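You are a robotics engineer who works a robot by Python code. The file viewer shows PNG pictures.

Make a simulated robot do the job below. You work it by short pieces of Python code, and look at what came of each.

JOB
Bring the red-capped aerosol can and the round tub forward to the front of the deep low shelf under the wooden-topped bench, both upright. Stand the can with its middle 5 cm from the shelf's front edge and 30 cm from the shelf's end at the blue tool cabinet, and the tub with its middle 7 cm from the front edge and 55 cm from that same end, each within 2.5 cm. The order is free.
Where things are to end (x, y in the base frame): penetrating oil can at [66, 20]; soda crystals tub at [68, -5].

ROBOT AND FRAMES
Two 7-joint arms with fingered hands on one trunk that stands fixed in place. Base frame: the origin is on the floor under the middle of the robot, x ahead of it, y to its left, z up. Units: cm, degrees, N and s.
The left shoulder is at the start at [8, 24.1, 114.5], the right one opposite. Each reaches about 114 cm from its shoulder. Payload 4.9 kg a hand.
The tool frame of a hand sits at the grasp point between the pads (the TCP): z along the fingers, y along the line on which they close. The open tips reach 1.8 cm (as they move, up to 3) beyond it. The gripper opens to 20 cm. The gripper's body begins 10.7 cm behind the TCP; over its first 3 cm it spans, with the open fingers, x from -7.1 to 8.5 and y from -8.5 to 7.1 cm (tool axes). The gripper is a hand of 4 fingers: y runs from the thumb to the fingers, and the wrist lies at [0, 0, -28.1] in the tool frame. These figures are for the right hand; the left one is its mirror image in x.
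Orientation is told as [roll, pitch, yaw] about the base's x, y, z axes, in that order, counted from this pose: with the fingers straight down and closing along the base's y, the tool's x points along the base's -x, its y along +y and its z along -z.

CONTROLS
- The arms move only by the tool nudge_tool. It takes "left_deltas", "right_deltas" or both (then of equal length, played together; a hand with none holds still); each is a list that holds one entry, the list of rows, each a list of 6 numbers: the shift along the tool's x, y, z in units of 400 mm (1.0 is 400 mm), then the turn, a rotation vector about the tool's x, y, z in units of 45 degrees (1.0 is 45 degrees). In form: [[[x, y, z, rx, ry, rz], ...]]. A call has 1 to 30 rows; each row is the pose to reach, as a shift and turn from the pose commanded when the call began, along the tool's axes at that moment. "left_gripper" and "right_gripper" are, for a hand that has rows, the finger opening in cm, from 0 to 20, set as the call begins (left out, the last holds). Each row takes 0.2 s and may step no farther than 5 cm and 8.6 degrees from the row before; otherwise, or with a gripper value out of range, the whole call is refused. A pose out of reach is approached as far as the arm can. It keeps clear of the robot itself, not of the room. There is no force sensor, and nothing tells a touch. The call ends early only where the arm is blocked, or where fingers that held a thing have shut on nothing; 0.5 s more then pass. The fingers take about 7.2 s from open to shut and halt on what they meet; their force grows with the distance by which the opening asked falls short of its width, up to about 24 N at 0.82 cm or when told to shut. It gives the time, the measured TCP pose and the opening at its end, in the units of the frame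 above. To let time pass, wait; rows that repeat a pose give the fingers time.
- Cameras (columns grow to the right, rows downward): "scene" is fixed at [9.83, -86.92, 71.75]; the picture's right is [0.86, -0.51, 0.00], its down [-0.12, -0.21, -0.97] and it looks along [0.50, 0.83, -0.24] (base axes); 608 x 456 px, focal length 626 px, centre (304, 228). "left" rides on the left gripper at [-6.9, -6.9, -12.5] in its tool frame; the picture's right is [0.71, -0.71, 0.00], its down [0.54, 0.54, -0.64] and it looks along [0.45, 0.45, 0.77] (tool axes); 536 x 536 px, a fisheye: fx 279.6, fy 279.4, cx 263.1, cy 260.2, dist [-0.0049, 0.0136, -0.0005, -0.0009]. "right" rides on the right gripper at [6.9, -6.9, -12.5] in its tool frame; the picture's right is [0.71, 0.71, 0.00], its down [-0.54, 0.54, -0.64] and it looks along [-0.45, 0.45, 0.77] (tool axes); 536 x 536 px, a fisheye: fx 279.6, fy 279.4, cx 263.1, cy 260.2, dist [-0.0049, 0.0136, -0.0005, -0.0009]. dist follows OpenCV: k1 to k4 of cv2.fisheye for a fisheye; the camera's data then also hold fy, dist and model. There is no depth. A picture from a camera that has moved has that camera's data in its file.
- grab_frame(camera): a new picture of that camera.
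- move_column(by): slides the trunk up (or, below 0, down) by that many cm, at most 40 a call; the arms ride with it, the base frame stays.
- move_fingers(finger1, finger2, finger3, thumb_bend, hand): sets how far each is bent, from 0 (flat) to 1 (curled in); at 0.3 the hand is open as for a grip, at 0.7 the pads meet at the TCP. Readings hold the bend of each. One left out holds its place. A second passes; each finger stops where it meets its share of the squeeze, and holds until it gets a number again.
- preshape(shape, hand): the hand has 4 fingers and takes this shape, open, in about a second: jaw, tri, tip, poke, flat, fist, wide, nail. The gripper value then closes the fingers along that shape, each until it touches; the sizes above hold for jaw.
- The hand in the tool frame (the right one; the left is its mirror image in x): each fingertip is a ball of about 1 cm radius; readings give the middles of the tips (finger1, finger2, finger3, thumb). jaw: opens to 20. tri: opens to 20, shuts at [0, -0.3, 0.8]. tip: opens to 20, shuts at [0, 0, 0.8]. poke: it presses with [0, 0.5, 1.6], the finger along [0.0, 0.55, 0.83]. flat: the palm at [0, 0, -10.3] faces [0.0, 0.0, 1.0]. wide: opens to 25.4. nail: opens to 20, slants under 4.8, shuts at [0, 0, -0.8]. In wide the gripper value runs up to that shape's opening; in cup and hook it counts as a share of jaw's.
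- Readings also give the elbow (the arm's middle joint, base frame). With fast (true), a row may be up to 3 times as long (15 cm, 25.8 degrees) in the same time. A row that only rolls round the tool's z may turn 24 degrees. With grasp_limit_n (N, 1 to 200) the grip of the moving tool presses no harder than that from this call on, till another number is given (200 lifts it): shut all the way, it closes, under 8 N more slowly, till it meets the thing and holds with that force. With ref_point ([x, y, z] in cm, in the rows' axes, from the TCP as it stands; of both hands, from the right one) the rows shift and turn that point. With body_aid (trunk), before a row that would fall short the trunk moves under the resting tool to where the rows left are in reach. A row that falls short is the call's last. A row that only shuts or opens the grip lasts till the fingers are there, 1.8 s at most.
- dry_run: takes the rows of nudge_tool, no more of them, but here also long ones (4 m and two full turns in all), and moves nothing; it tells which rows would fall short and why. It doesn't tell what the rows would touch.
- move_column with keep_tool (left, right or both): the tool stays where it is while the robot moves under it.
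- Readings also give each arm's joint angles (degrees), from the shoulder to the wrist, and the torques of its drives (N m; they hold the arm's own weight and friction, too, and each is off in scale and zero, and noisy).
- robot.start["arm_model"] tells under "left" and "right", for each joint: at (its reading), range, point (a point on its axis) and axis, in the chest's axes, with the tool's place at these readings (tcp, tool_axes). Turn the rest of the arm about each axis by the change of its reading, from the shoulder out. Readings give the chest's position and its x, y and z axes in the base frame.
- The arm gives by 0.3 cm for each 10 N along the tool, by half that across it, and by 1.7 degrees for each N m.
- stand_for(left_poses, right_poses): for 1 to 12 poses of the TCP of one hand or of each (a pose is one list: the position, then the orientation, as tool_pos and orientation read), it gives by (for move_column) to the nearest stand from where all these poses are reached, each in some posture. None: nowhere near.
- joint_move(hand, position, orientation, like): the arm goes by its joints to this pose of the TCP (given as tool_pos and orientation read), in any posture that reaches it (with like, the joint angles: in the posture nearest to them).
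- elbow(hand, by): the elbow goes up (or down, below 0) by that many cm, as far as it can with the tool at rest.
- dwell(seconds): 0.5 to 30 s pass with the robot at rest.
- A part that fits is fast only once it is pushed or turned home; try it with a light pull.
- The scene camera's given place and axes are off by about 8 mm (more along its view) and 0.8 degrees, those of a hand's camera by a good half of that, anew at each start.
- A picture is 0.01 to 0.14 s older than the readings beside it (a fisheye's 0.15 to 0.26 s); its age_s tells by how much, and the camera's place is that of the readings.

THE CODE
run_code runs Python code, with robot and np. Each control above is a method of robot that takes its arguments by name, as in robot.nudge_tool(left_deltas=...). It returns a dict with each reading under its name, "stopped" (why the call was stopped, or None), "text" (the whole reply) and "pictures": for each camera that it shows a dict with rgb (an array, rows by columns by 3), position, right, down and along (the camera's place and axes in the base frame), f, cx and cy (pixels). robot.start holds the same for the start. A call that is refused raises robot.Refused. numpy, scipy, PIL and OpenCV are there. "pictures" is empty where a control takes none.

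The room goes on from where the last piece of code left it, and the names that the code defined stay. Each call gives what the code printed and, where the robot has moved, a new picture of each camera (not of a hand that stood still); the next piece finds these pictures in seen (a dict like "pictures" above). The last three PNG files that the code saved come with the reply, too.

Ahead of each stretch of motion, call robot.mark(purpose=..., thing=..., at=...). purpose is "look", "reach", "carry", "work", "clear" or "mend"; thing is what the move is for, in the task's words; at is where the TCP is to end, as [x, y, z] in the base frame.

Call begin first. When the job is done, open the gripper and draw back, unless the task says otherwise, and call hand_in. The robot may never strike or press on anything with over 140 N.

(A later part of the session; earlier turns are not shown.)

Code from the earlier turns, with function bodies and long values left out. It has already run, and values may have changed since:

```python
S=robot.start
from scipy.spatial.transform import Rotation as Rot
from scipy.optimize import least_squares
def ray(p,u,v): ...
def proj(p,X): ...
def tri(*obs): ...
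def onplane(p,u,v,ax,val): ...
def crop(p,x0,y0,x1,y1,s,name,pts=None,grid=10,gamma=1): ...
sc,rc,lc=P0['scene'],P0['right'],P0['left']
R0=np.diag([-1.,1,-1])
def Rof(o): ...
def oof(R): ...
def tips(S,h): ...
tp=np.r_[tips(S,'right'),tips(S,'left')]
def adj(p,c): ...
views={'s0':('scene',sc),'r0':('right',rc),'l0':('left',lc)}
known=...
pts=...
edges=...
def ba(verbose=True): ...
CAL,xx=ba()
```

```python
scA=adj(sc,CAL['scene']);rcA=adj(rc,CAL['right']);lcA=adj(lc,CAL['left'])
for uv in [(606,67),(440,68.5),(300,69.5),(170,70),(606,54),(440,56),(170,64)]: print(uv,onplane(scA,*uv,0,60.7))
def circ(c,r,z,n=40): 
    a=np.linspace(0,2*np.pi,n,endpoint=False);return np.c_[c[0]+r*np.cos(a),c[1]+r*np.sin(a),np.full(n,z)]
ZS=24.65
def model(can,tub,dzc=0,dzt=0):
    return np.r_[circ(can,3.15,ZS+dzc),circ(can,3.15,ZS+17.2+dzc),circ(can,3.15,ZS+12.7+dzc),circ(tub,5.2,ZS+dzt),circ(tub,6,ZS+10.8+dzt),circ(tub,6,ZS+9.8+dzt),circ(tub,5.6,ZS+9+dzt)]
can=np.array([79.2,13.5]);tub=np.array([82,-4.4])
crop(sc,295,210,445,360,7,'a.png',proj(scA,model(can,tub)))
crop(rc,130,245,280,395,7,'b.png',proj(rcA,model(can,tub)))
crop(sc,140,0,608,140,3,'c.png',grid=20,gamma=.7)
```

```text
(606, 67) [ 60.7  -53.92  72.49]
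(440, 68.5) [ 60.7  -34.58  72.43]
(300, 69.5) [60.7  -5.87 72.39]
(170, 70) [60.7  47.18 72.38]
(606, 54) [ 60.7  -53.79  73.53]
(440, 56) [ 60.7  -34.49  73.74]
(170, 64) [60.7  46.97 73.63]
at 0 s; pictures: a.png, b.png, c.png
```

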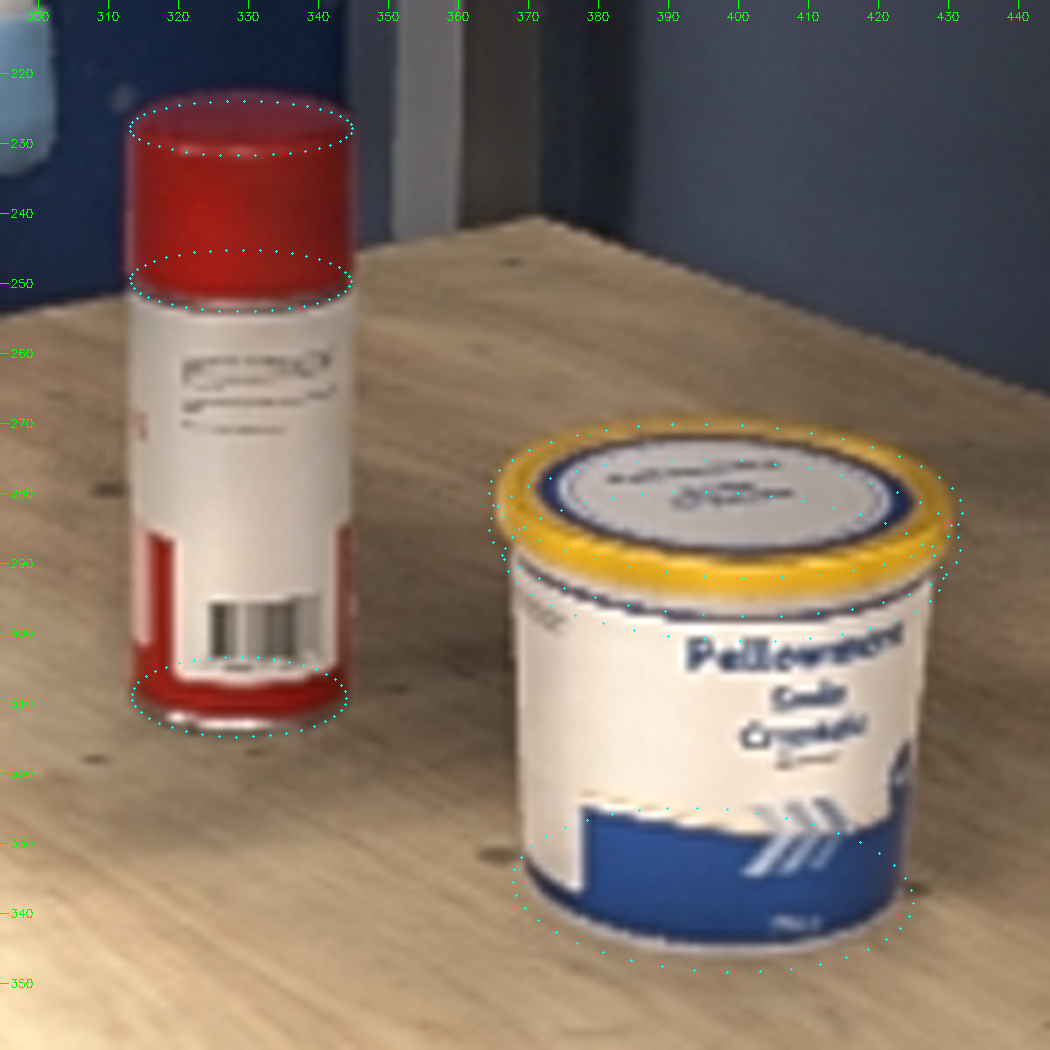

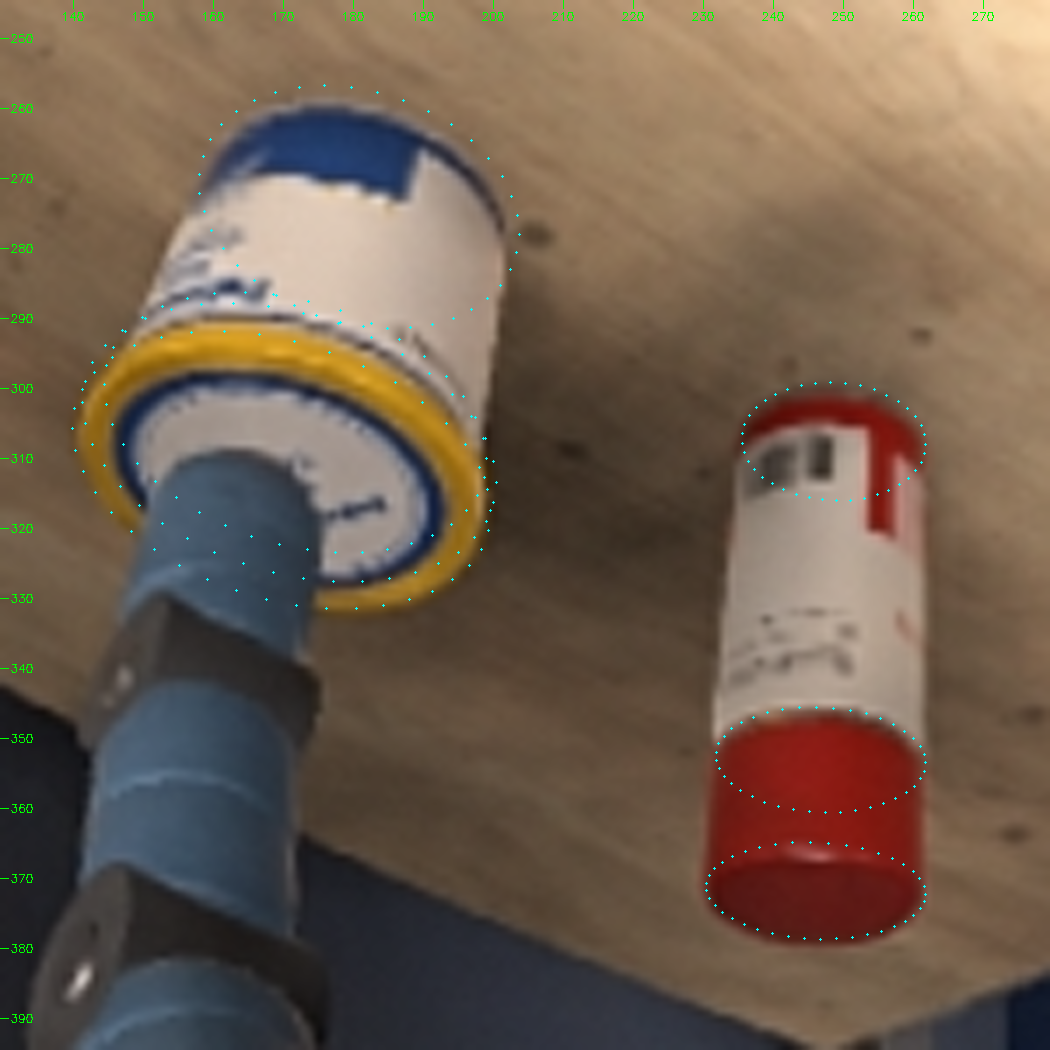

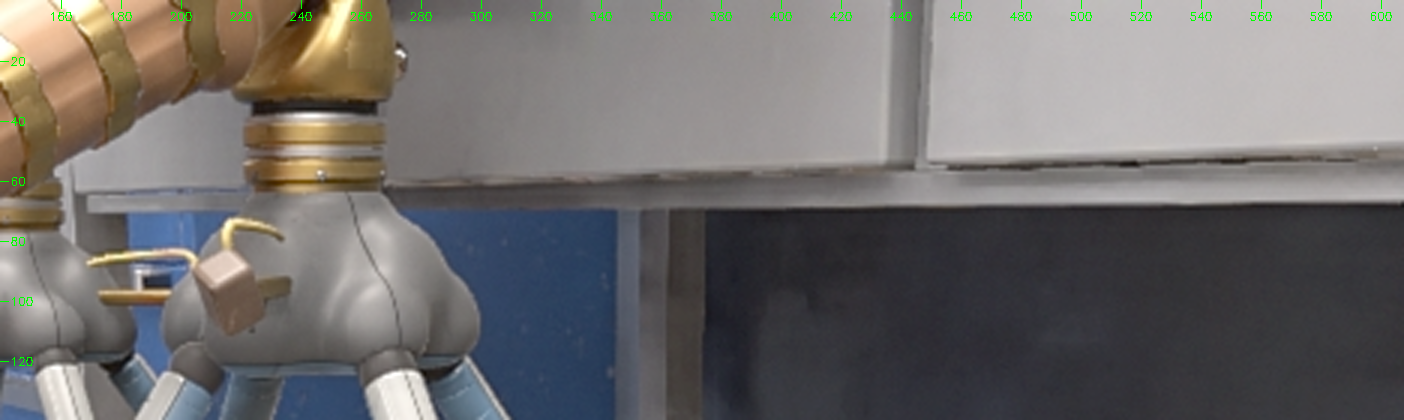

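```python
can=np.array([79.5,13.9]);tub=np.array([82.2,-4.2])
Rr=Rof(S['right_orientation']);pr=np.array(S['right_tool_pos'])
for n,uv,y in [('base',(204,121),-14),('k1',(183,166.5),-15.2),('k2',(174,200),-15.1),('tip',(169.5,219.7),-14)]:
    print(n,((onplane(scA,*uv,1,y)-pr)@Rr).round(2))
print('pin',tri((rcA,355,74),(lcA,428,94)),tri((rcA,399,142),(lcA,365,141)))
for p,uv in [(scA,(111,425)),(scA,(60,357)),(scA,(0,348)),(rcA,(327,20)),(lcA,(329,200)),(lcA,(351,260))]:
    o,d=ray(p,*uv);print(uv,[(z,round(float(np.hypot(*(o+d*(z-o[2])/d[2])[:2])),1)) for z in (0,10,20,25,30,35,40)])
def Rgrasp(p,yaw,roll):
    # p: fingers' dip below the horizontal; roll about the tool's z
    return Rot.from_euler('z',yaw,degrees=True).as_matrix()@Rot.from_euler('y',-(90-p),degrees=True).as_matrix()@R0@Rot.from_euler('z',roll,degrees=True).as_matrix()
for roll in (45,-45):
    print(roll,'left cam',(Rgrasp(15,0,roll)@[-6.9,-6.9,0]).round(1),'right cam',(Rgrasp(70,0,roll)@[6.9,-6.9,0]).round(1))
RL=Rgrasp(15,-8,-45);RR=Rgrasp(70,12,-45)
def pose(p,R): return [*map(float,p),*map(float,oof(R))]
gl=np.r_[can,ZS+8.2]-RL[:,2]*1.9; pl=np.r_[65.8,20.2,ZS+8.2]-RL[:,2]*1.9
gr=np.r_[tub,ZS+6.3]-RR[:,2]*1.9; prr=np.r_[67.8,-4.8,ZS+6.3]-RR[:,2]*1.9
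print(robot.stand_for(left_poses=[pose(gl,RL),pose(pl,RL)])['text'])
print(robot.stand_for(right_poses=[pose(gr,RR),pose(prr,RR)])['text'])
```

```text
base [  5.85  -0.   -10.9 ]
k1 [ 9.35 -1.21 -5.78]
k2 [10.69 -1.12 -1.84]
tip [11.02 -0.02  0.78]
pin (array([29.12, -8.35, 14.79]), [0.02, 0.02]) (array([29.79,  8.38, 15.13]), [0.27, 0.27])
(111, 425) [(0, 52.6), (10, 39.7), (20, 31.2), (25, 29.9), (30, 31.0), (35, 34.3), (40, 39.2)]
(60, 357) [(0, 83.6), (10, 62.5), (20, 42.7), (25, 34.1), (30, 27.4), (35, 24.4), (40, 26.3)]
(0, 348) [(0, 92.9), (10, 69.2), (20, 46.1), (25, 35.2), (30, 25.4), (35, 18.5), (40, 18.3)]
(327, 20) [(0, 29.2), (10, 31.5), (20, 33.8), (25, 35.0), (30, 36.2), (35, 37.4), (40, 38.6)]
(329, 200) [(0, 29.3), (10, 31.3), (20, 34.1), (25, 35.8), (30, 37.7), (35, 39.7), (40, 41.8)]
(351, 260) [(0, 33.3), (10, 29.6), (20, 28.8), (25, 29.5), (30, 30.9), (35, 33.0), (40, 35.5)]
45 left cam [-0.  -9.8 -0. ] right cam [-9.2  0.  -3.3]
-45 left cam [2.5 0.  9.4] right cam [ 0.  -9.8  0. ]
by: -10.0
by: -10.0
at 0 s; pictures: scene
```

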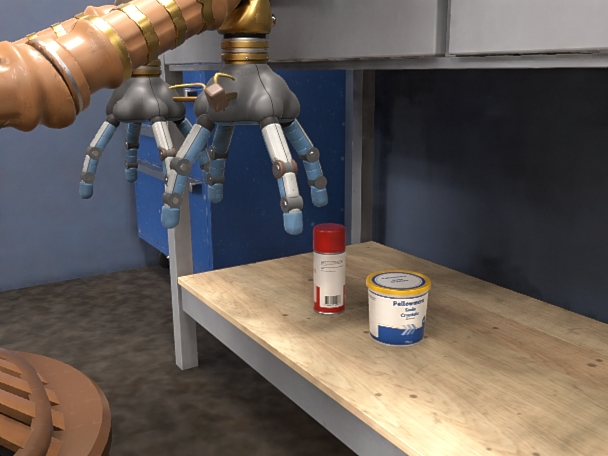

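```python
from scipy.spatial.transform import Slerp
from scipy.interpolate import PchipInterpolator
AM=S['arm_model'];CA=np.array(S['chest axes']).T
def fk(h,q,chest):
    m=AM[h];R=np.eye(3);t=np.zeros(3);P=[];A=[]
    for i in range(7):
        p=R@m['point'][i]+t;a=R@m['axis'][i];P.append(p);A.append(a)
        Q=Rot.from_rotvec(a/np.linalg.norm(a)*np.radians(q[i]-m['at'][i])).as_matrix()
        R=Q@R;t=Q@(t-p)+p
    return CA@(R@m['tcp']+t)+chest,CA@R@np.array(m['tool_axes']).T,np.array(P)@CA.T+chest,np.array(A)@CA.T
def ik(h,q,chest,p,R):
    q=np.array(q,float);rg=np.array(AM[h]['range'])
    for _ in range(60):
        t,Q,P,A=fk(h,q,chest)
        e=np.r_[(p-t)/50,Rot.from_matrix(R@Q.T).as_rotvec()]
        if np.linalg.norm(e)<1e-4:break
        J=np.r_[np.cross(A,t-P).T/50,A.T]
        q=np.clip(q+np.degrees(.5*J.T@np.linalg.solve(J@J.T+1e-4*np.eye(6),e)),rg[:,0],rg[:,1])
    return q,np.linalg.norm(e)
def path(keys,n,ease=True):
    P=np.array([k[0] for k in keys],float);Ra=keys[0][1]
    V=np.array([Rot.from_matrix(Ra.T@k[1]).as_rotvec() for k in keys])
    d=np.maximum(np.linalg.norm(np.diff(P,axis=0),axis=1)/5,np.degrees(np.linalg.norm(np.diff(V,axis=0),axis=1))/8.6)
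    s=np.r_[0,np.cumsum(d)]/d.sum();f=PchipInterpolator(s,np.c_[P,V])
    u=np.arange(1,n+1)/n
    if ease: u=.35*u+.65*(3*u*u-2*u**3)
    return [(x[:3],Ra@Rot.from_rotvec(x[3:]).as_matrix()) for x in f(u)]
def rows(p0,Ra,ps):
    return [[*map(float,Ra.T@(p-p0)/40),*map(float,np.degrees(Rot.from_matrix(Ra.T@R).as_rotvec())/45)] for p,R in ps]
def handballs(h,op):
    B=np.array([5.85,-10.9]);L=np.array([[5.85,-10.9],[7.6,-8.3],[9.35,-5.78],[10,-3.8],[10.69,-1.84],[11,.8]])-B
    r=np.linalg.norm(L[-1]);a=np.arcsin((op/2+1-B[0])/r)-np.arcsin(L[-1,0]/r)
    L=np.c_[L[:,0]*np.cos(a)+L[:,1]*np.sin(a),-L[:,0]*np.sin(a)+L[:,1]*np.cos(a)]+B
    out=[[d[0]*l[0],d[1]*l[0],l[1],rr] for d in [(1,0),(0,1),(-1,0),(0,-1)] for l,rr in zip(L,[1.6,1.3,1.5,1.2,1.35,1.05])]
    out+=[[0,0,-14,6.0],[6.9 if h=='right' else -6.9,-6.9,-13,2.5],[0,0,-22,3.5],[0,0,-28.1,5]]
    return np.array(out)
def dbox(X,lo,hi):
    q=np.maximum(np.array(lo)-X,X-np.array(hi));return np.linalg.norm(np.maximum(q,0),axis=1)+np.minimum(q.max(1),0)
def dcyl(X,c,r0,r1,z0,z1):
    r=r0+(r1-r0)*np.clip((X[:,2]-z0)/(z1-z0),0,1)
    q=np.c_[np.hypot(X[:,0]-c[0],X[:,1]-c[1])-r,np.maximum(z0-X[:,2],X[:,2]-z1)];return np.linalg.norm(np.maximum(q,0),axis=1)+np.minimum(q.max(1),0)
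def sim(h,q,chest,ps,op,can,tub,every=2):
    for i,(p,R) in enumerate(ps):
        q,e=ik(h,q,chest,p,R);t,Q,P,A=fk(h,q,chest)
        o=op[i] if np.ndim(op) else op
        hb=handballs(h,o);X=hb[:,:3]@R.T+p;rr=hb[:,3]
        fa=np.r_[np.linspace(P[3],P[4],4),np.linspace(P[4],P[5],8)];X=np.r_[X,fa];rr=np.r_[rr,np.full(12,5.)]
        c=[(dbox(X,[58,-100,72.4],[125,56,95])-rr).min(),(dbox(X,[60.6,-100,15],[120,51,ZS])-rr).min(),(dcyl(X,can,3.15,3.15,ZS,ZS+17.3)-rr).min(),(dcyl(X,tub,4.8,5.45,ZS,ZS+10)-rr).min(),(dcyl(X,tub,5.8,5.8,ZS+9.8,ZS+10.9)-rr).min(),(dcyl(X,[0,0],30,30,0,33)-rr).min()]
        if i%every==every-1 or i==len(ps)-1: print(i,p.round(1),'q',q.round(0),'e%.3f'%e,'elb',P[3].round(0),'bench,shelf,can,tub,lid,base',np.round(c,1))
    return q
np.set_printoptions(linewidth=220,suppress=True)
DZ=-15;ch=np.array(S['chest position'])+[0,0,DZ]
p0=np.array(S['left_tool_pos'])+[0,0,DZ];Ra=Rof(S['left_orientation'])
preL=gl-RL[:,2]*9
ps=path([(p0,Ra),(preL,RL)],18)+path([(preL,RL),(gl,RL)],6)
q=sim('left',S['left_joint angles'],ch,ps,14,can,tub)
RL2=Rgrasp(15,-4,-45);pl=np.r_[65.8,20.2,ZS+8.2]-RL2[:,2]*1.9
q=sim('left',q,ch,path([(gl,RL),(pl,RL2)],6),8,[200,0],tub)
q=sim('left',q,ch,path([(pl,RL2),(pl+[-11,1,7],RL2)],6),13,[65.8,20.2],tub)
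print()
p0=np.array(S['right_tool_pos'])+[0,0,DZ];Ra=Rof(S['right_orientation'])
preR=np.array([73,-6.2,39.]);RRp=Rgrasp(58,12,-45)
ps=path([(p0,Ra),(np.array([60,-9.5,38.5]),Rgrasp(66,8,-28)),(preR,RRp)],14)+path([(preR,RRp),(gr-RR[:,2]*4.5,Rgrasp(67,12,-45)),(gr,RR)],10)
q=sim('right',S['right_joint angles'],ch,ps,20,[65.8,20.2],tub)
for op in (13,12,11.5,11,10.5): sim('right',q,ch,[(gr,RR)],op,[65.8,20.2],tub)
q=sim('right',q,ch,path([(gr,RR),(prr,RR)],6),11,[65.8,20.2],[200,0])
```

```text
1 [47.  19.4 38.5] q [   4.   -9.   -9.  121.    0. -108.   97.] e0.000 elb [ 5. 23. 55.] bench,shelf,can,tub,lid,base [ 9.3 12.8 20.4 29.7 29.2 12.9]
3 [49.4 18.9 38.2] q [   5.  -10.   -9.  121.    3. -100.   99.] e0.000 elb [ 4. 23. 55.] bench,shelf,can,tub,lid,base [10.6 12.6 18.4 28.  27.5 14.2]
5 [52.3 18.4 37.8] q [  7. -13.  -8. 121.   6. -88. 101.] e0.000 elb [ 2. 23. 55.] bench,shelf,can,tub,lid,base [12.5 12.3 15.8 25.5 25.1 16.3]
7 [55.6 17.8 37.4] q [  8. -15.  -8. 119.   9. -73. 103.] e0.000 elb [ 0. 22. 55.] bench,shelf,can,tub,lid,base [15.   9.4 13.1 22.1 21.6 16.4]
9 [59.1 17.2 36.9] q [  9. -17.  -8. 115.  12. -57. 104.] e0.000 elb [-1. 22. 55.] bench,shelf,can,tub,lid,base [16.9  7.  10.6 18.8 18.3 15.3]
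11 [62.4 16.6 36.5] q [ 10. -17.  -9. 109.  16. -41. 105.] e0.000 elb [-1. 22. 56.] bench,shelf,can,tub,lid,base [17.9  5.   8.5 16.2 15.6 13.9]
13 [65.3 16.  36.1] q [  9. -16. -11. 102.  20. -25. 105.] e0.000 elb [-0. 22. 55.] bench,shelf,can,tub,lid,base [19.2  4.3  6.9 14.2 13.6 11.9]
15 [67.6 15.6 35.9] q [  8. -14. -11.  96.  25. -13. 105.] e0.000 elb [ 1. 22. 55.] bench,shelf,can,tub,lid,base [20.5  4.1  5.8 12.9 12.3  9.8]
17 [69.1 15.4 35.7] q [  4. -12.  -9.  91.  29.  -5. 104.] e0.000 elb [ 3. 23. 55.] bench,shelf,can,tub,lid,base [21.4  4.1  5.1 12.3 11.6  8.5]
19 [71.5 15.  35. ] q [  5.  -9. -11.  87.  28.  -4. 105.] e0.000 elb [ 5. 23. 55.] bench,shelf,can,tub,lid,base [22.1  3.4  3.3 10.5  9.7  8.6]
21 [75.2 14.5 34. ] q [ 11.  -3. -17.  80.  26.  -2. 108.] e0.000 elb [ 9. 23. 55.] bench,shelf,can,tub,lid,base [23.1  2.4  1.6  8.1  7.4  9. ]
23 [77.7 14.2 33.3] q [ 17.   0. -25.  75. -23.  -1. 158.] e0.000 elb [12. 24. 55.] bench,shelf,can,tub,lid,base [23.8  1.7  1.5  6.9  6.2  9.4]
1 [73.8 15.9 33.3] q [ -4.  -5.  -3.  81.  -5.  -1. 140.] e0.000 elb [ 8. 24. 55.] bench,shelf,can,tub,lid,base [ 23.8   3.4 120.4  11.   10.6   8.4]
3 [67.9 18.6 33.3] q [ -5. -13.  -1.  88.  -5.  -0. 140.] e0.000 elb [ 2. 25. 55.] bench,shelf,can,tub,lid,base [ 23.8   3.4 126.4  16.   15.6   7.3]
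5 [64.  20.3 33.3] q [ -4. -18.   0.  92.  -5.   0. 140.] e0.000 elb [-2. 25. 56.] bench,shelf,can,tub,lid,base [ 24.1   3.4 130.4  19.7  19.3   6.6]
1 [60.8 20.6 35.3] q [ -5. -22.   1.  98.  -5.  -1. 140.] e0.000 elb [-5. 25. 57.] bench,shelf,can,tub,lid,base [22.8  4.1  1.4 21.  20.5  7.5]
3 [56.1 21.  38.3] q [ -5. -29.   1. 107.  -4.  -3. 140.] e0.000 elb [-10.  26.  58.] bench,shelf,can,tub,lid,base [21.9  7.9  4.3 25.5 24.8  9.1]
5 [53.  21.3 40.3] q [ -5. -34.   1. 112.  -4.  -3. 140.] e0.000 elb [-14.  26.  60.] bench,shelf,can,tub,lid,base [21.9 11.2  7.4 28.6 28.  10.4]

1 [ 48.5 -13.5  40. ] q [   2.   -5.  -16.  119.   -2. -111.  -81.] e0.000 elb [  8. -23.  55.] bench,shelf,can,tub,lid,base [ 7.3 14.3 24.9 18.5 17.9 10.6]
3 [ 50.5 -12.6  39.4] q [   1.   -6.  -16.  119.   -4. -103.  -88.] e0.000 elb [  7. -23.  55.] bench,shelf,can,tub,lid,base [ 8.5 14.7 23.9 16.3 15.7 12.2]
5 [ 54.  -11.4  38.8] q [  0.  -6. -16. 117.  -5. -95. -97.] e0.000 elb [  8. -23.  55.] bench,shelf,can,tub,lid,base [ 8.7 13.5 22.2 13.4 12.7 15.9]
7 [ 58.6 -10.   38.5] q [  -1.   -3.  -16.  113.   -5.  -87. -107.] e0.000 elb [  9. -23.  55.] bench,shelf,can,tub,lid,base [ 7.8 12.4 20.1 10.6  9.8 16.6]
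9 [63.7 -8.5 38.6] q [  -1.    1.  -16.  107.   -3.  -81. -116.] e0.000 elb [ 12. -23.  55.] bench,shelf,can,tub,lid,base [ 6.2  8.6 17.7  8.5  7.6 16.8]
11 [69.3 -7.1 38.8] q [  -1.    6.  -17.  100.   -2.  -76. -123.] e0.000 elb [ 17. -23.  55.] bench,shelf,can,tub,lid,base [ 4.7  8.2 16.3  7.3  6.3 17.4]
13 [73.  -6.2 39. ] q [  -1.   10.  -17.   95.   -1.  -73. -128.] e0.000 elb [ 20. -23.  56.] bench,shelf,can,tub,lid,base [ 4.6  8.5 15.9  7.2  6.2 18.1]
15 [75.1 -5.7 38.9] q [  -2.   14.  -17.   91.    0.  -75. -127.] e0.000 elb [ 23. -22.  57.] bench,shelf,can,tub,lid,base [ 4.1  8.6 15.5  6.7  5.7 19.2]
17 [77.9 -5.1 38.2] q [  -3.   20.  -17.   82.    2.  -76. -126.] e0.000 elb [ 27. -22.  59.] bench,shelf,can,tub,lid,base [ 4.   8.3 15.3  5.8  4.8 21.4]
19 [80.1 -4.6 36.9] q [  -4.   25.  -17.   74.    4.  -76. -126.] e0.000 elb [ 30. -21.  61.] bench,shelf,can,tub,lid,base [ 4.6  7.5 15.3  5.   4.1 23.6]
21 [81.2 -4.4 34.6] q [  -5.   28.  -17.   67.    5.  -73. -126.] e0.000 elb [ 32. -21.  62.] bench,shelf,can,tub,lid,base [ 6.5  5.4 15.3  4.1  3.5 25.2]
23 [81.6 -4.3 32.7] q [  -6.   30.  -17.   62.    5.  -71. -126.] e0.000 elb [ 33. -20.  63.] bench,shelf,can,tub,lid,base [ 8.3  3.6 15.4  3.4  2.7 25.7]
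0 [81.6 -4.3 32.7] q [  -6.   30.  -17.   62.    5.  -71. -126.] e0.000 elb [ 33. -20.  63.] bench,shelf,can,tub,lid,base [ 8.3  3.6 17.4  0.5 -0.1 25.7]
0 [81.6 -4.3 32.7] q [  -6.   30.  -17.   62.    5.  -71. -126.] e0.000 elb [ 33. -20.  63.] bench,shelf,can,tub,lid,base [ 8.3  3.6 17.6  0.1 -0.4 25.7]
0 [81.6 -4.3 32.7] q [  -6.   30.  -17.   62.    5.  -71. -126.] e0.000 elb [ 33. -20.  63.] bench,shelf,can,tub,lid,base [ 8.3  3.7 17.7 -0.1 -0.6 25.7]
0 [81.6 -4.3 32.7] q [  -6.   30.  -17.   62.    5.  -71. -126.] e0.000 elb [ 33. -20.  63.] bench,shelf,can,tub,lid,base [ 8.3  3.7 17.8 -0.3 -0.8 25.7]
0 [81.6 -4.3 32.7] q [  -6.   30.  -17.   62.    5.  -71. -126.] e0.000 elb [ 33. -20.  63.] bench,shelf,can,tub,lid,base [ 8.3  3.8 17.9 -0.5 -1.  25.7]
1 [77.5 -4.5 32.7] q [  -5.   23.  -17.   72.    4.  -75. -125.] e0.000 elb [ 29. -21.  60.] bench,shelf,can,tub,lid,base [  8.3   3.7  16.8 110.6 110.2  22.5]
3 [71.3 -4.8 32.7] q [  -4.   15.  -18.   84.    1.  -78. -125.] e0.000 elb [ 23. -22.  57.] bench,shelf,can,tub,lid,base [  8.3   3.7  16.  116.8 116.4  18.9]
5 [67.2 -4.9 32.7] q [  -3.   10.  -18.   91.   -0.  -80. -125.] e0.000 elb [ 19. -22.  56.] bench,shelf,can,tub,lid,base [  8.3   3.7  15.1 120.9 120.5  17.2]
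at 0 s; pictures: none, as the robot has not moved
```

```python
DZ=-15;ch=np.array(S['chest position'])+[0,0,DZ]
RL=Rgrasp(14,-24,-45)
gl=np.r_[can,ZS+8.2]-RL[:,2]*1.7; pl=np.r_[65.8,20.2,ZS+8.2]-RL[:,2]*1.7
p0=np.array(S['left_tool_pos'])+[0,0,DZ];Ra=Rof(S['left_orientation'])
preL=gl-RL[:,2]*9
ps=path([(p0,Ra),(preL,RL)],18)+path([(preL,RL),(gl,RL)],6)
q=sim('left',S['left_joint angles'],ch,ps,14,can,tub)
q=sim('left',q,ch,path([(gl,RL),(pl,RL)],6),8,[200,0],tub)
q=sim('left',q,ch,path([(pl,RL),(pl-RL[:,2]*11+[0,0,4],RL)],6),13,[65.8,20.2],tub)
```

```text
1 [47.1 19.5 38.5] q [   5.   -8.   -9.  121.    1. -108.   95.] e0.000 elb [ 6. 23. 55.] bench,shelf,can,tub,lid,base [ 9.1 12.7 20.3 29.6 29.1 13. ]
3 [49.5 19.4 38.1] q [   6.  -10.   -7.  121.    5. -101.   95.] e0.000 elb [ 5. 23. 55.] bench,shelf,can,tub,lid,base [10.1 12.5 18.3 27.9 27.5 14.6]
5 [52.6 19.2 37.7] q [  8. -11.  -6. 120.  11. -90.  95.] e0.000 elb [ 3. 23. 55.] bench,shelf,can,tub,lid,base [11.6 11.5 15.5 26.  25.6 16.8]
7 [56.  19.  37.3] q [ 10. -13.  -5. 117.  18. -78.  92.] e0.000 elb [ 2. 23. 55.] bench,shelf,can,tub,lid,base [13.8  8.5 12.6 23.  22.6 16.2]
9 [59.6 18.8 36.8] q [ 12. -14.  -4. 112.  27. -64.  88.] e0.000 elb [ 2. 23. 55.] bench,shelf,can,tub,lid,base [16.6  6.3  9.9 20.2 19.7 14.9]
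11 [63.1 18.6 36.4] q [ 12. -13.  -3. 106.  38. -51.  81.] e0.000 elb [ 2. 23. 55.] bench,shelf,can,tub,lid,base [18.1  5.1  7.8 17.8 17.3 13.5]
13 [66.1 18.4 36. ] q [ 12. -12.  -3.  98.  52. -41.  71.] e0.000 elb [ 3. 23. 55.] bench,shelf,can,tub,lid,base [19.5  4.2  6.3 16.1 15.5 11.9]
15 [68.5 18.2 35.6] q [ 11. -10.  -3.  91.  69. -34.  57.] e0.000 elb [ 5. 23. 55.] bench,shelf,can,tub,lid,base [20.9  4.   5.5 15.  14.4 10.4]
17 [70.  18.1 35.4] q [ 12.  -8.  -3.  86.  82. -32.  45.] e0.000 elb [ 6. 23. 55.] bench,shelf,can,tub,lid,base [21.8  3.8  5.1 14.4 13.8  9.6]
19 [72.3 17.1 34.8] q [ 11.  -5.  -4.  82.  83. -30.  44.] e0.000 elb [ 8. 24. 55.] bench,shelf,can,tub,lid,base [22.5  3.2  3.3 12.2 11.6  9.7]
21 [75.7 15.6 33.9] q [ 10.  -0.  -6.  76.  87. -27.  41.] e0.000 elb [12. 24. 55.] bench,shelf,can,tub,lid,base [23.4  2.3  1.6  9.1  8.5 10.2]
23 [78.  14.6 33.3] q [  9.   3.  -7.  71.  90. -25.  38.] e0.000 elb [14. 25. 55.] bench,shelf,can,tub,lid,base [24.   1.7  1.5  7.3  6.6 10.8]
1 [74.1 16.4 33.3] q [ 10.  -2.  -5.  77.  88. -28.  40.] e0.000 elb [11. 24. 55.] bench,shelf,can,tub,lid,base [ 24.    3.3 119.2  11.4  10.9   9.7]
3 [68.2 19.1 33.3] q [ 13.  -9.  -2.  84.  87. -33.  39.] e0.000 elb [ 5. 23. 55.] bench,shelf,can,tub,lid,base [ 24.    3.3 125.5  16.6  16.2   8.6]
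5 [64.3 20.9 33.3] q [ 14. -13.   0.  88.  87. -37.  38.] e0.000 elb [ 2. 23. 55.] bench,shelf,can,tub,lid,base [ 24.2   3.3 129.6  20.3  19.9   8.1]
1 [61.5 22.1 35.2] q [ 14. -17.   2.  94.  85. -39.  41.] e0.000 elb [-1. 22. 56.] bench,shelf,can,tub,lid,base [22.8  3.9  1.4 22.6 22.1  8.9]
3 [57.3 24.  38. ] q [ 15. -22.   6. 101.  83. -43.  44.] e0.000 elb [-5. 21. 57.] bench,shelf,can,tub,lid,base [21.5  6.8  4.1 27.5 26.9 10.5]
5 [54.5 25.2 39.9] q [ 15. -26.   8. 106.  83. -46.  46.] e0.000 elb [-7. 21. 57.] bench,shelf,can,tub,lid,base [21.1  9.3  7.  30.8 30.2 11.7]
at 0 s; pictures: none, as the robot has not moved
```

```python
def show(r,h):
    print('stopped',r['stopped'],'t',r['time_s'])
    for k in ['tool_pos','orientation','grip_width','bend','fingertips','joint angles','joint torques','elbow']: print(' ',k,r[h+'_'+k])
    print('  chest',r['chest position'])
def cur(r,h): return np.array(r[h+'_tool_pos']),Rof(r[h+'_orientation'])
CMD={}
def go(h,ps,grip=None,dry=False,**kw):
    global last
    a={h+'_deltas':[rows(*CMD[h],ps)]}
    if dry: return robot.dry_run(**a)['text']
    if grip is not None: a[h+'_gripper']=grip
    last=robot.nudge_tool(**a,**kw);CMD[h]=ps[-1] if not last['stopped'] else cur(last,h)
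    show(last,h);print('  aim',ps[-1][0].round(2),'ang err',round(np.degrees(Rot.from_matrix(ps[-1][1].T@cur(last,h)[1]).magnitude()),2))
    return last
robot.mark(purpose='reach',thing='red-capped aerosol can',at=[round(float(v),1) for v in gl])
last=robot.move_column(by=-15);show(last,'left');show(last,'right')
CMD['left']=cur(last,'left')
psL=path([CMD['left'],(preL,RL)],16)
print(go('left',psL,dry=True))
```

```text
stopped None t 2.4
  tool_pos [45.64, 19.62, 38.81]
  orientation [0.1, 0.1, 0.0]
  grip_width 19.98
  bend [0.3, 0.3, 0.3, 0.3]
  fingertips [[-10.97, 0.0, 0.75], [0.0, 11.06, 0.84], [11.01, -0.01, 0.8], [-0.03, -11.03, 0.81]]
  joint angles [3.4, -7.8, -9.2, 120.7, -1.4, -113.0, 95.2]
  joint torques [-0.92, 11.47, 0.08, 12.82, 0.03, 0.03, -0.18]
  elbow [5.99, 23.2, 54.34]
  chest [0.19, -0.04, 99.54]
stopped None t 2.4
  tool_pos [47.66, -13.97, 40.53]
  orientation [0.1, -0.2, 0.0]
  grip_width 19.99
  bend [0.3, 0.3, 0.3, 0.3]
  fingertips [[10.88, -0.02, 0.77], [0.04, 10.94, 0.76], [-10.87, -0.03, 0.8], [0.0, -10.9, 0.78]]
  joint angles [3.6, -3.3, -17.3, 118.7, -1.1, -115.3, -76.8]
  joint torques [0.16, 11.01, 0.43, 11.8, 0.16, 0.04, -0.06]
  elbow [9.39, -23.14, 54.69]
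  chest [0.19, -0.04, 99.54]
every row is in reach
left fingertips at the last pose, as now bent (base frame): [[75.5, 24.2, 42.8], [72.1, 25.7, 27.7], [65.8, 11.5, 27.7], [69.2, 10.0, 42.8]]
at 2 s; pictures: scene, right, left
```

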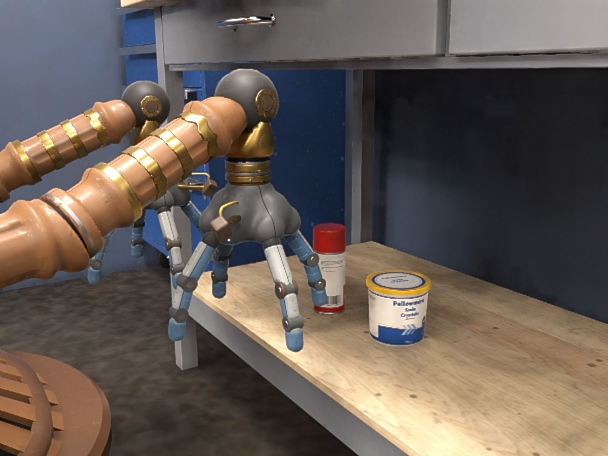

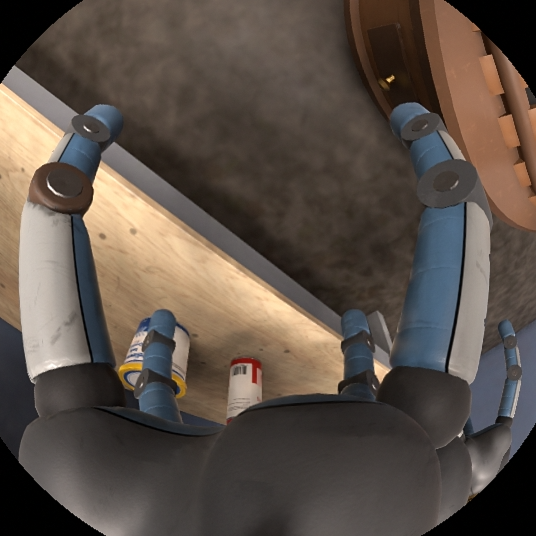

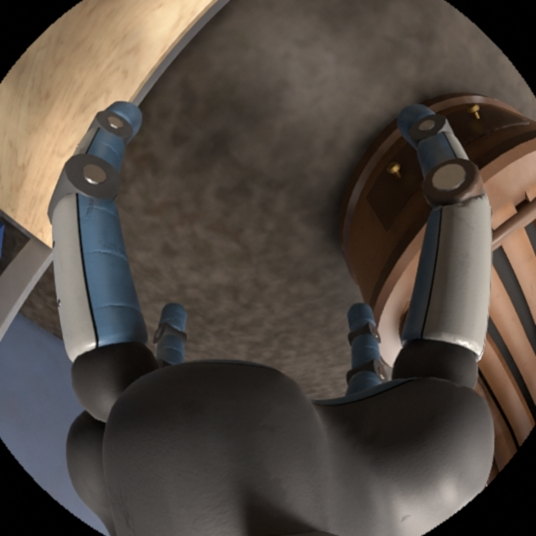

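```python
P1=dict(seen);S1=last
psL=path([CMD['left'],(preL,RL)],17)
go('left',psL,grip=14)
```

```text
stopped None t 6.9
  tool_pos [70.02, 18.2, 35.13]
  orientation [-70.7, -43.2, 52.4]
  grip_width 13.97
  bend [0.42, 0.42, 0.42, 0.43]
  fingertips [[-7.97, -0.05, 0.84], [0.0, 8.05, 0.76], [8.05, -0.05, 0.84], [0.07, -7.96, 0.85]]
  joint angles [11.6, -8.1, -3.0, 86.4, 82.1, -31.8, 45.1]
  joint torques [-1.37, 13.01, -0.03, 14.67, 1.0, 0.03, -0.13]
  elbow [5.6, 23.3, 54.45]
  chest [0.21, -0.02, 99.53]
  aim [70.02 18.12 35.44] ang err 0.17
at 7 s; pictures: scene, left
```

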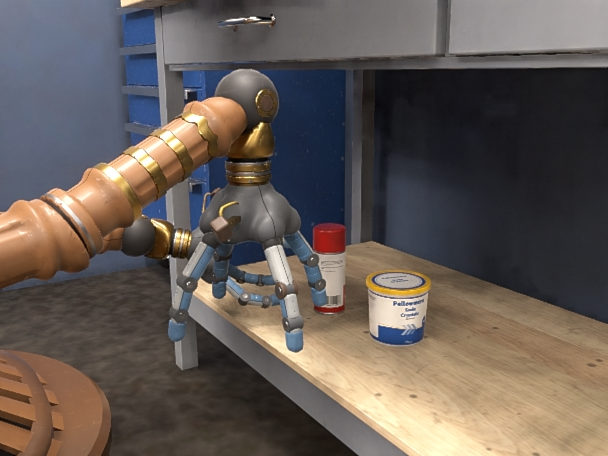

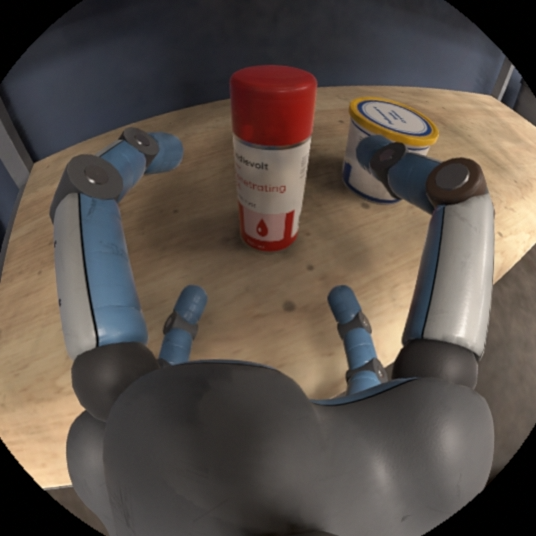

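```python
P2=dict(seen);S2=last
def model(can,tub,dzc=0,dzt=0):
    return np.r_[circ(can,3.15,ZS+dzc),circ(can,3.15,ZS+17.2+dzc),circ(can,3.15,ZS+12.8+dzc),circ(tub,4.8,ZS+dzt),circ(tub,5.8,ZS+10.8+dzt),circ(tub,5.8,ZS+9.9+dzt)]
l1=adj(P2['left'],CAL['left'])
K={n:xx[22+3*i:25+3*i] for i,n in enumerate(pts)}
print({n:proj(l1,X)[0].round(1).tolist() for n,X in K.items()})
crop(l1,160,50,460,330,4,'a.png',proj(l1,np.r_[model(can,tub),list(K.values()),tips(last,'left')]))
r1=adj(P1['right'],CAL['right'])
print({n:proj(r1,X)[0].round(1).tolist() for n,X in K.items()})
crop(r1,90,200,400,430,4,'b.png',proj(r1,np.r_[model(can,tub),list(K.values())]))
crop(P1['scene'],70,240,350,370,5,'c.png',proj(scA,np.r_[tips(S1,'right'),tips(S1,'left')]))
```

```text
{'k1': [499.8, 234.1], 'k2': [490.7, 210.8], 'k3': [288.8, 306.2], 'k4': [310.2, 267.7], 'k5': [365.3, 205.9], 'k6': [114.4, 239.6], 'k7': [341.5, 121.6], 'cf': [5.7, 490.1], 'cb': [34.6, 163.3], 'foot': [110.1, 478.5], 'foot2': [103.4, 456.4], 'can': [275.4, 76.5], 'tub': [395.5, 116.5], 'tubl': [407.5, 184.2]}
{'k1': [133.3, 231.3], 'k2': [102.5, 236.2], 'k3': [286.8, 350.9], 'k4': [261.0, 349.2], 'k5': [194.9, 334.9], 'k6': [278.9, 394.3], 'k7': [100.3, 345.0], 'cf': [398.1, 378.2], 'cb': [246.9, 430.5], 'foot': [376.7, 309.8], 'foot2': [365.9, 316.0], 'can': [243.3, 444.4], 'tub': [151.3, 383.6], 'tubl': [171.2, 335.7]}
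at 7 s; pictures: a.png, b.png, c.png
```

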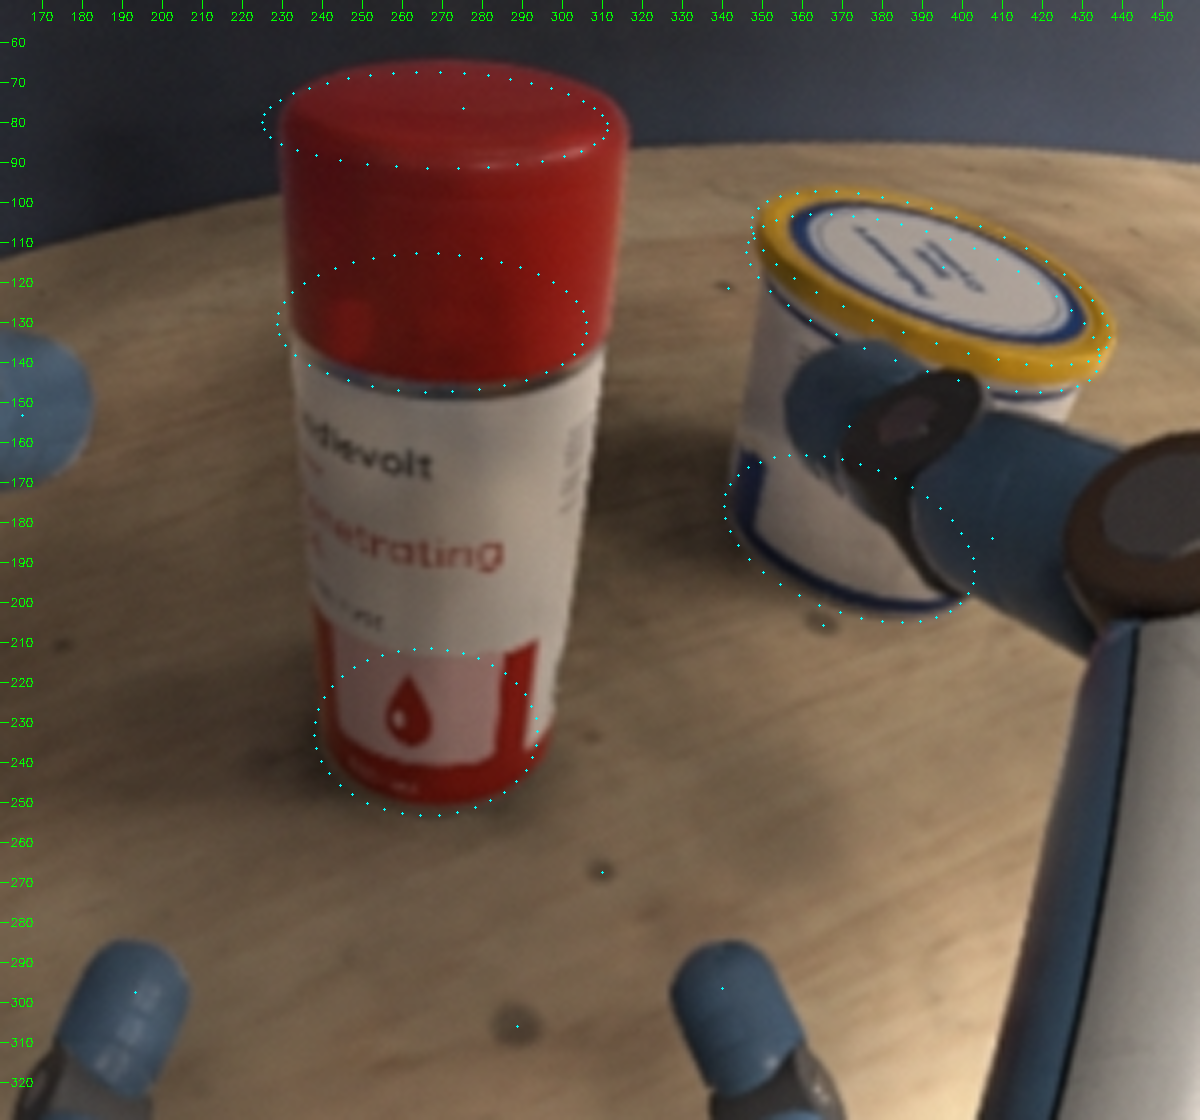

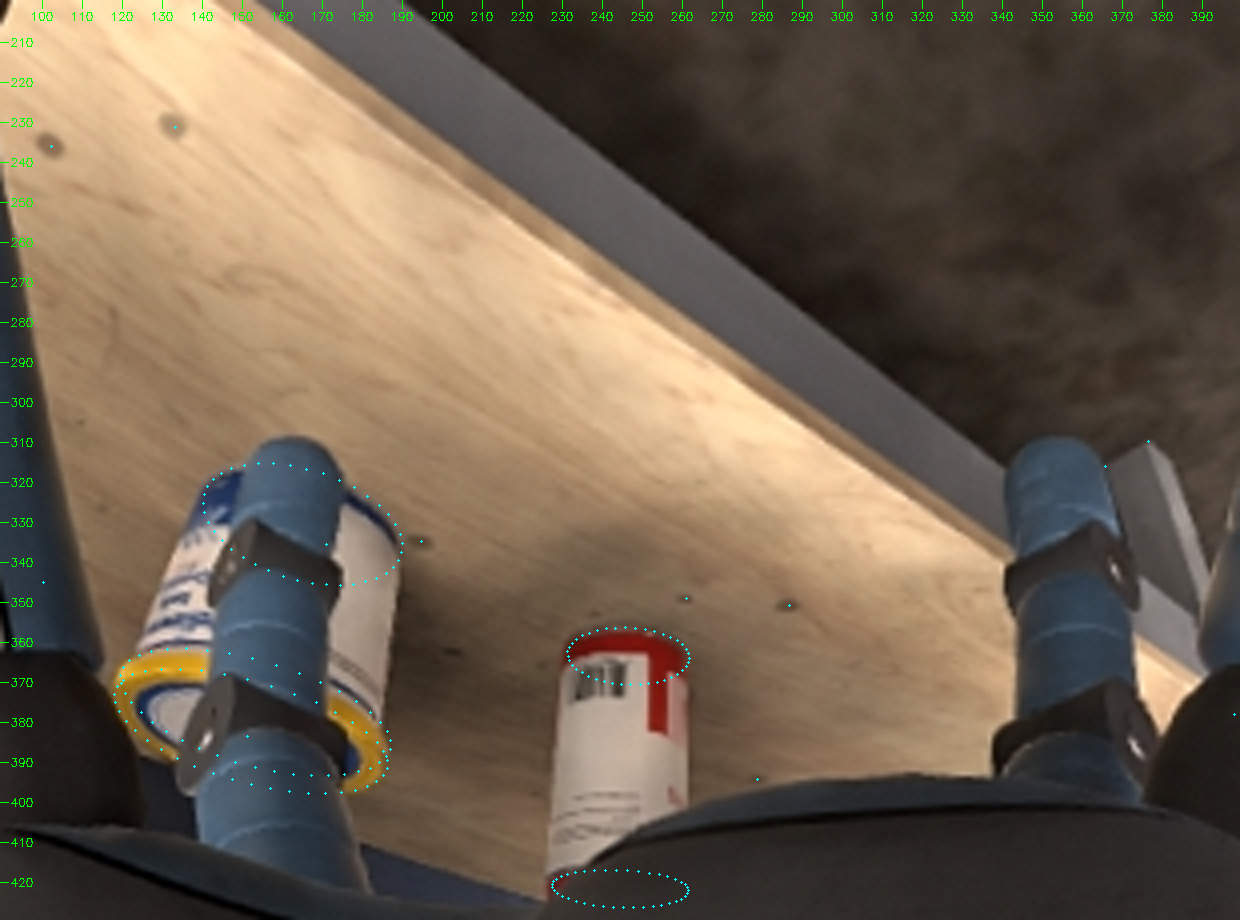

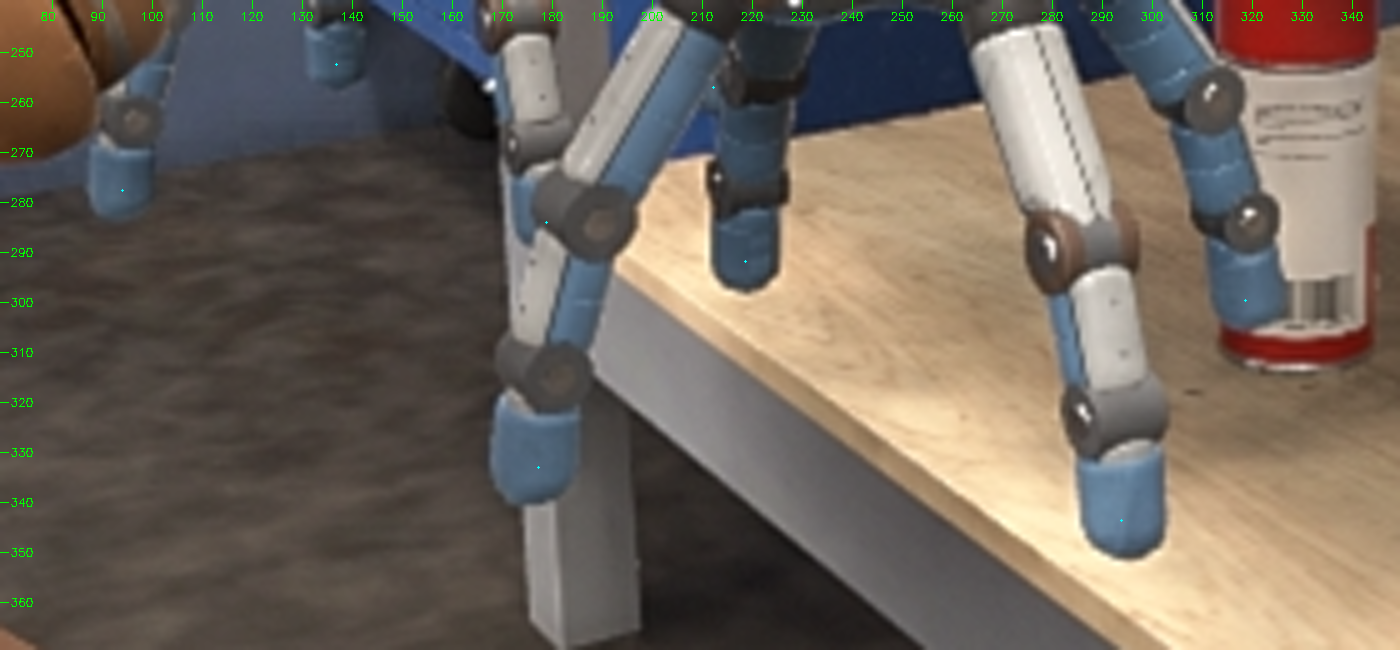

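```python
can=np.array([79.45,13.55]);tub=np.array([82.2,-4.3])
CMD['left']=((CMD['left'][0]+cur(last,'left')[0])/2,CMD['left'][1])
gl=np.r_[can,ZS+8.2]-RL[:,2]*0.7
robot.mark(purpose='reach',thing='red-capped aerosol can',at=[round(float(v),1) for v in gl])
go('left',path([CMD['left'],(gl-RL[:,2]*4,RL),(gl,RL)],8),grip=13)
go('left',[(gl,RL)]*2,grip=0,grasp_limit_n=15)
```

```text
stopped None t 8.9
  tool_pos [78.52, 13.67, 33.26]
  orientation [-70.7, -43.3, 52.5]
  grip_width 12.98
  bend [0.44, 0.44, 0.44, 0.44]
  fingertips [[-7.37, 0.02, 0.8], [0.03, 7.4, 0.75], [7.37, -0.01, 0.81], [0.03, -7.53, 0.83]]
  joint angles [7.7, 3.5, -7.5, 71.0, 91.2, -23.7, 38.0]
  joint torques [-1.2, 19.04, 0.52, 14.14, 0.85, -0.26, -0.15]
  elbow [14.83, 24.33, 54.89]
  chest [0.38, -0.12, 99.5]
  aim [78.83 13.83 33.02] ang err 0.09
stopped None t 11.6
  tool_pos [78.61, 13.82, 33.16]
  orientation [-70.2, -43.3, 52.2]
  grip_width 8.63
  bend [0.52, 0.52, 0.55, 0.53]
  fingertips [[-5.69, 0.26, 0.63], [-0.36, 5.49, 0.69], [4.71, -0.3, 0.68], [0.0, -4.84, 0.66]]
  joint angles [7.8, 3.5, -7.5, 71.2, 89.9, -23.6, 39.1]
  joint torques [-1.52, 19.85, 0.01, 14.58, 0.69, -0.2, -0.07]
  elbow [14.83, 24.33, 54.89]
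  chest [0.37, -0.12, 99.5]
  aim [78.83 13.83 33.02] ang err 0.28
at 12 s; pictures: scene, left
```

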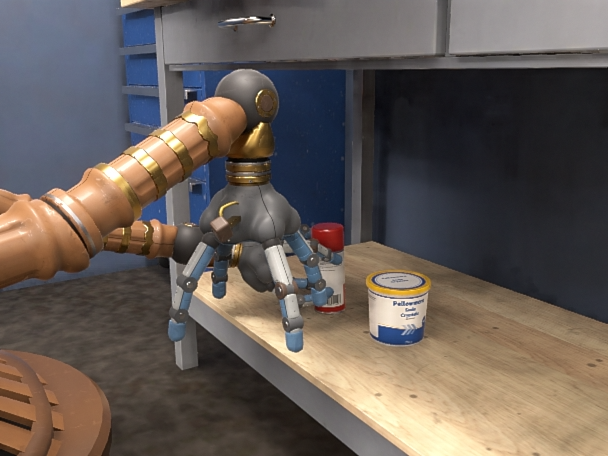

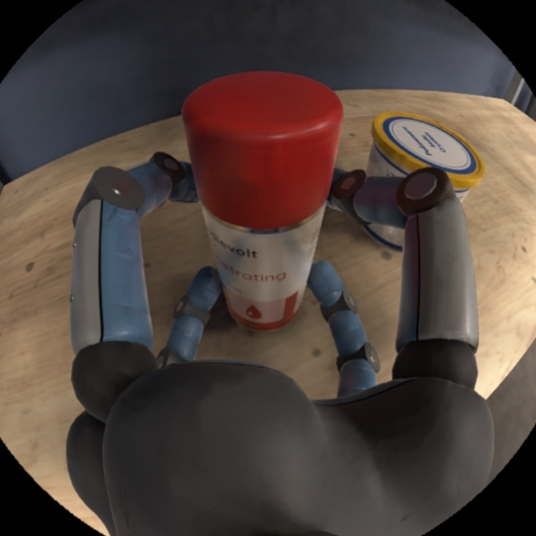

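```python
P3=dict(seen);S3=last
l2=adj(P3['left'],CAL['left'])
crop(l2,140,50,400,350,3,'a.png',proj(l2,np.r_[model(can,tub),list(K.values()),tips(last,'left')]))
crop(P3['scene'],270,210,390,330,7,'b.png',proj(scA,np.r_[model(can,tub),tips(last,'left')]))
g=robot.grab_frame(camera='right');r2=adj(g['pictures']['right'],CAL['right'])
crop(r2,200,300,400,430,5,'c.png',proj(r2,np.r_[model(can,tub),tips(last,'left')]))
print(tips(last,'left').round(2))
```

```text
[[81.74 17.03 36.73]
 [80.08 17.69 29.48]
 [77.07 10.63 29.97]
 [78.58 10.09 36.31]]
at 12 s; pictures: a.png, b.png, c.png
```

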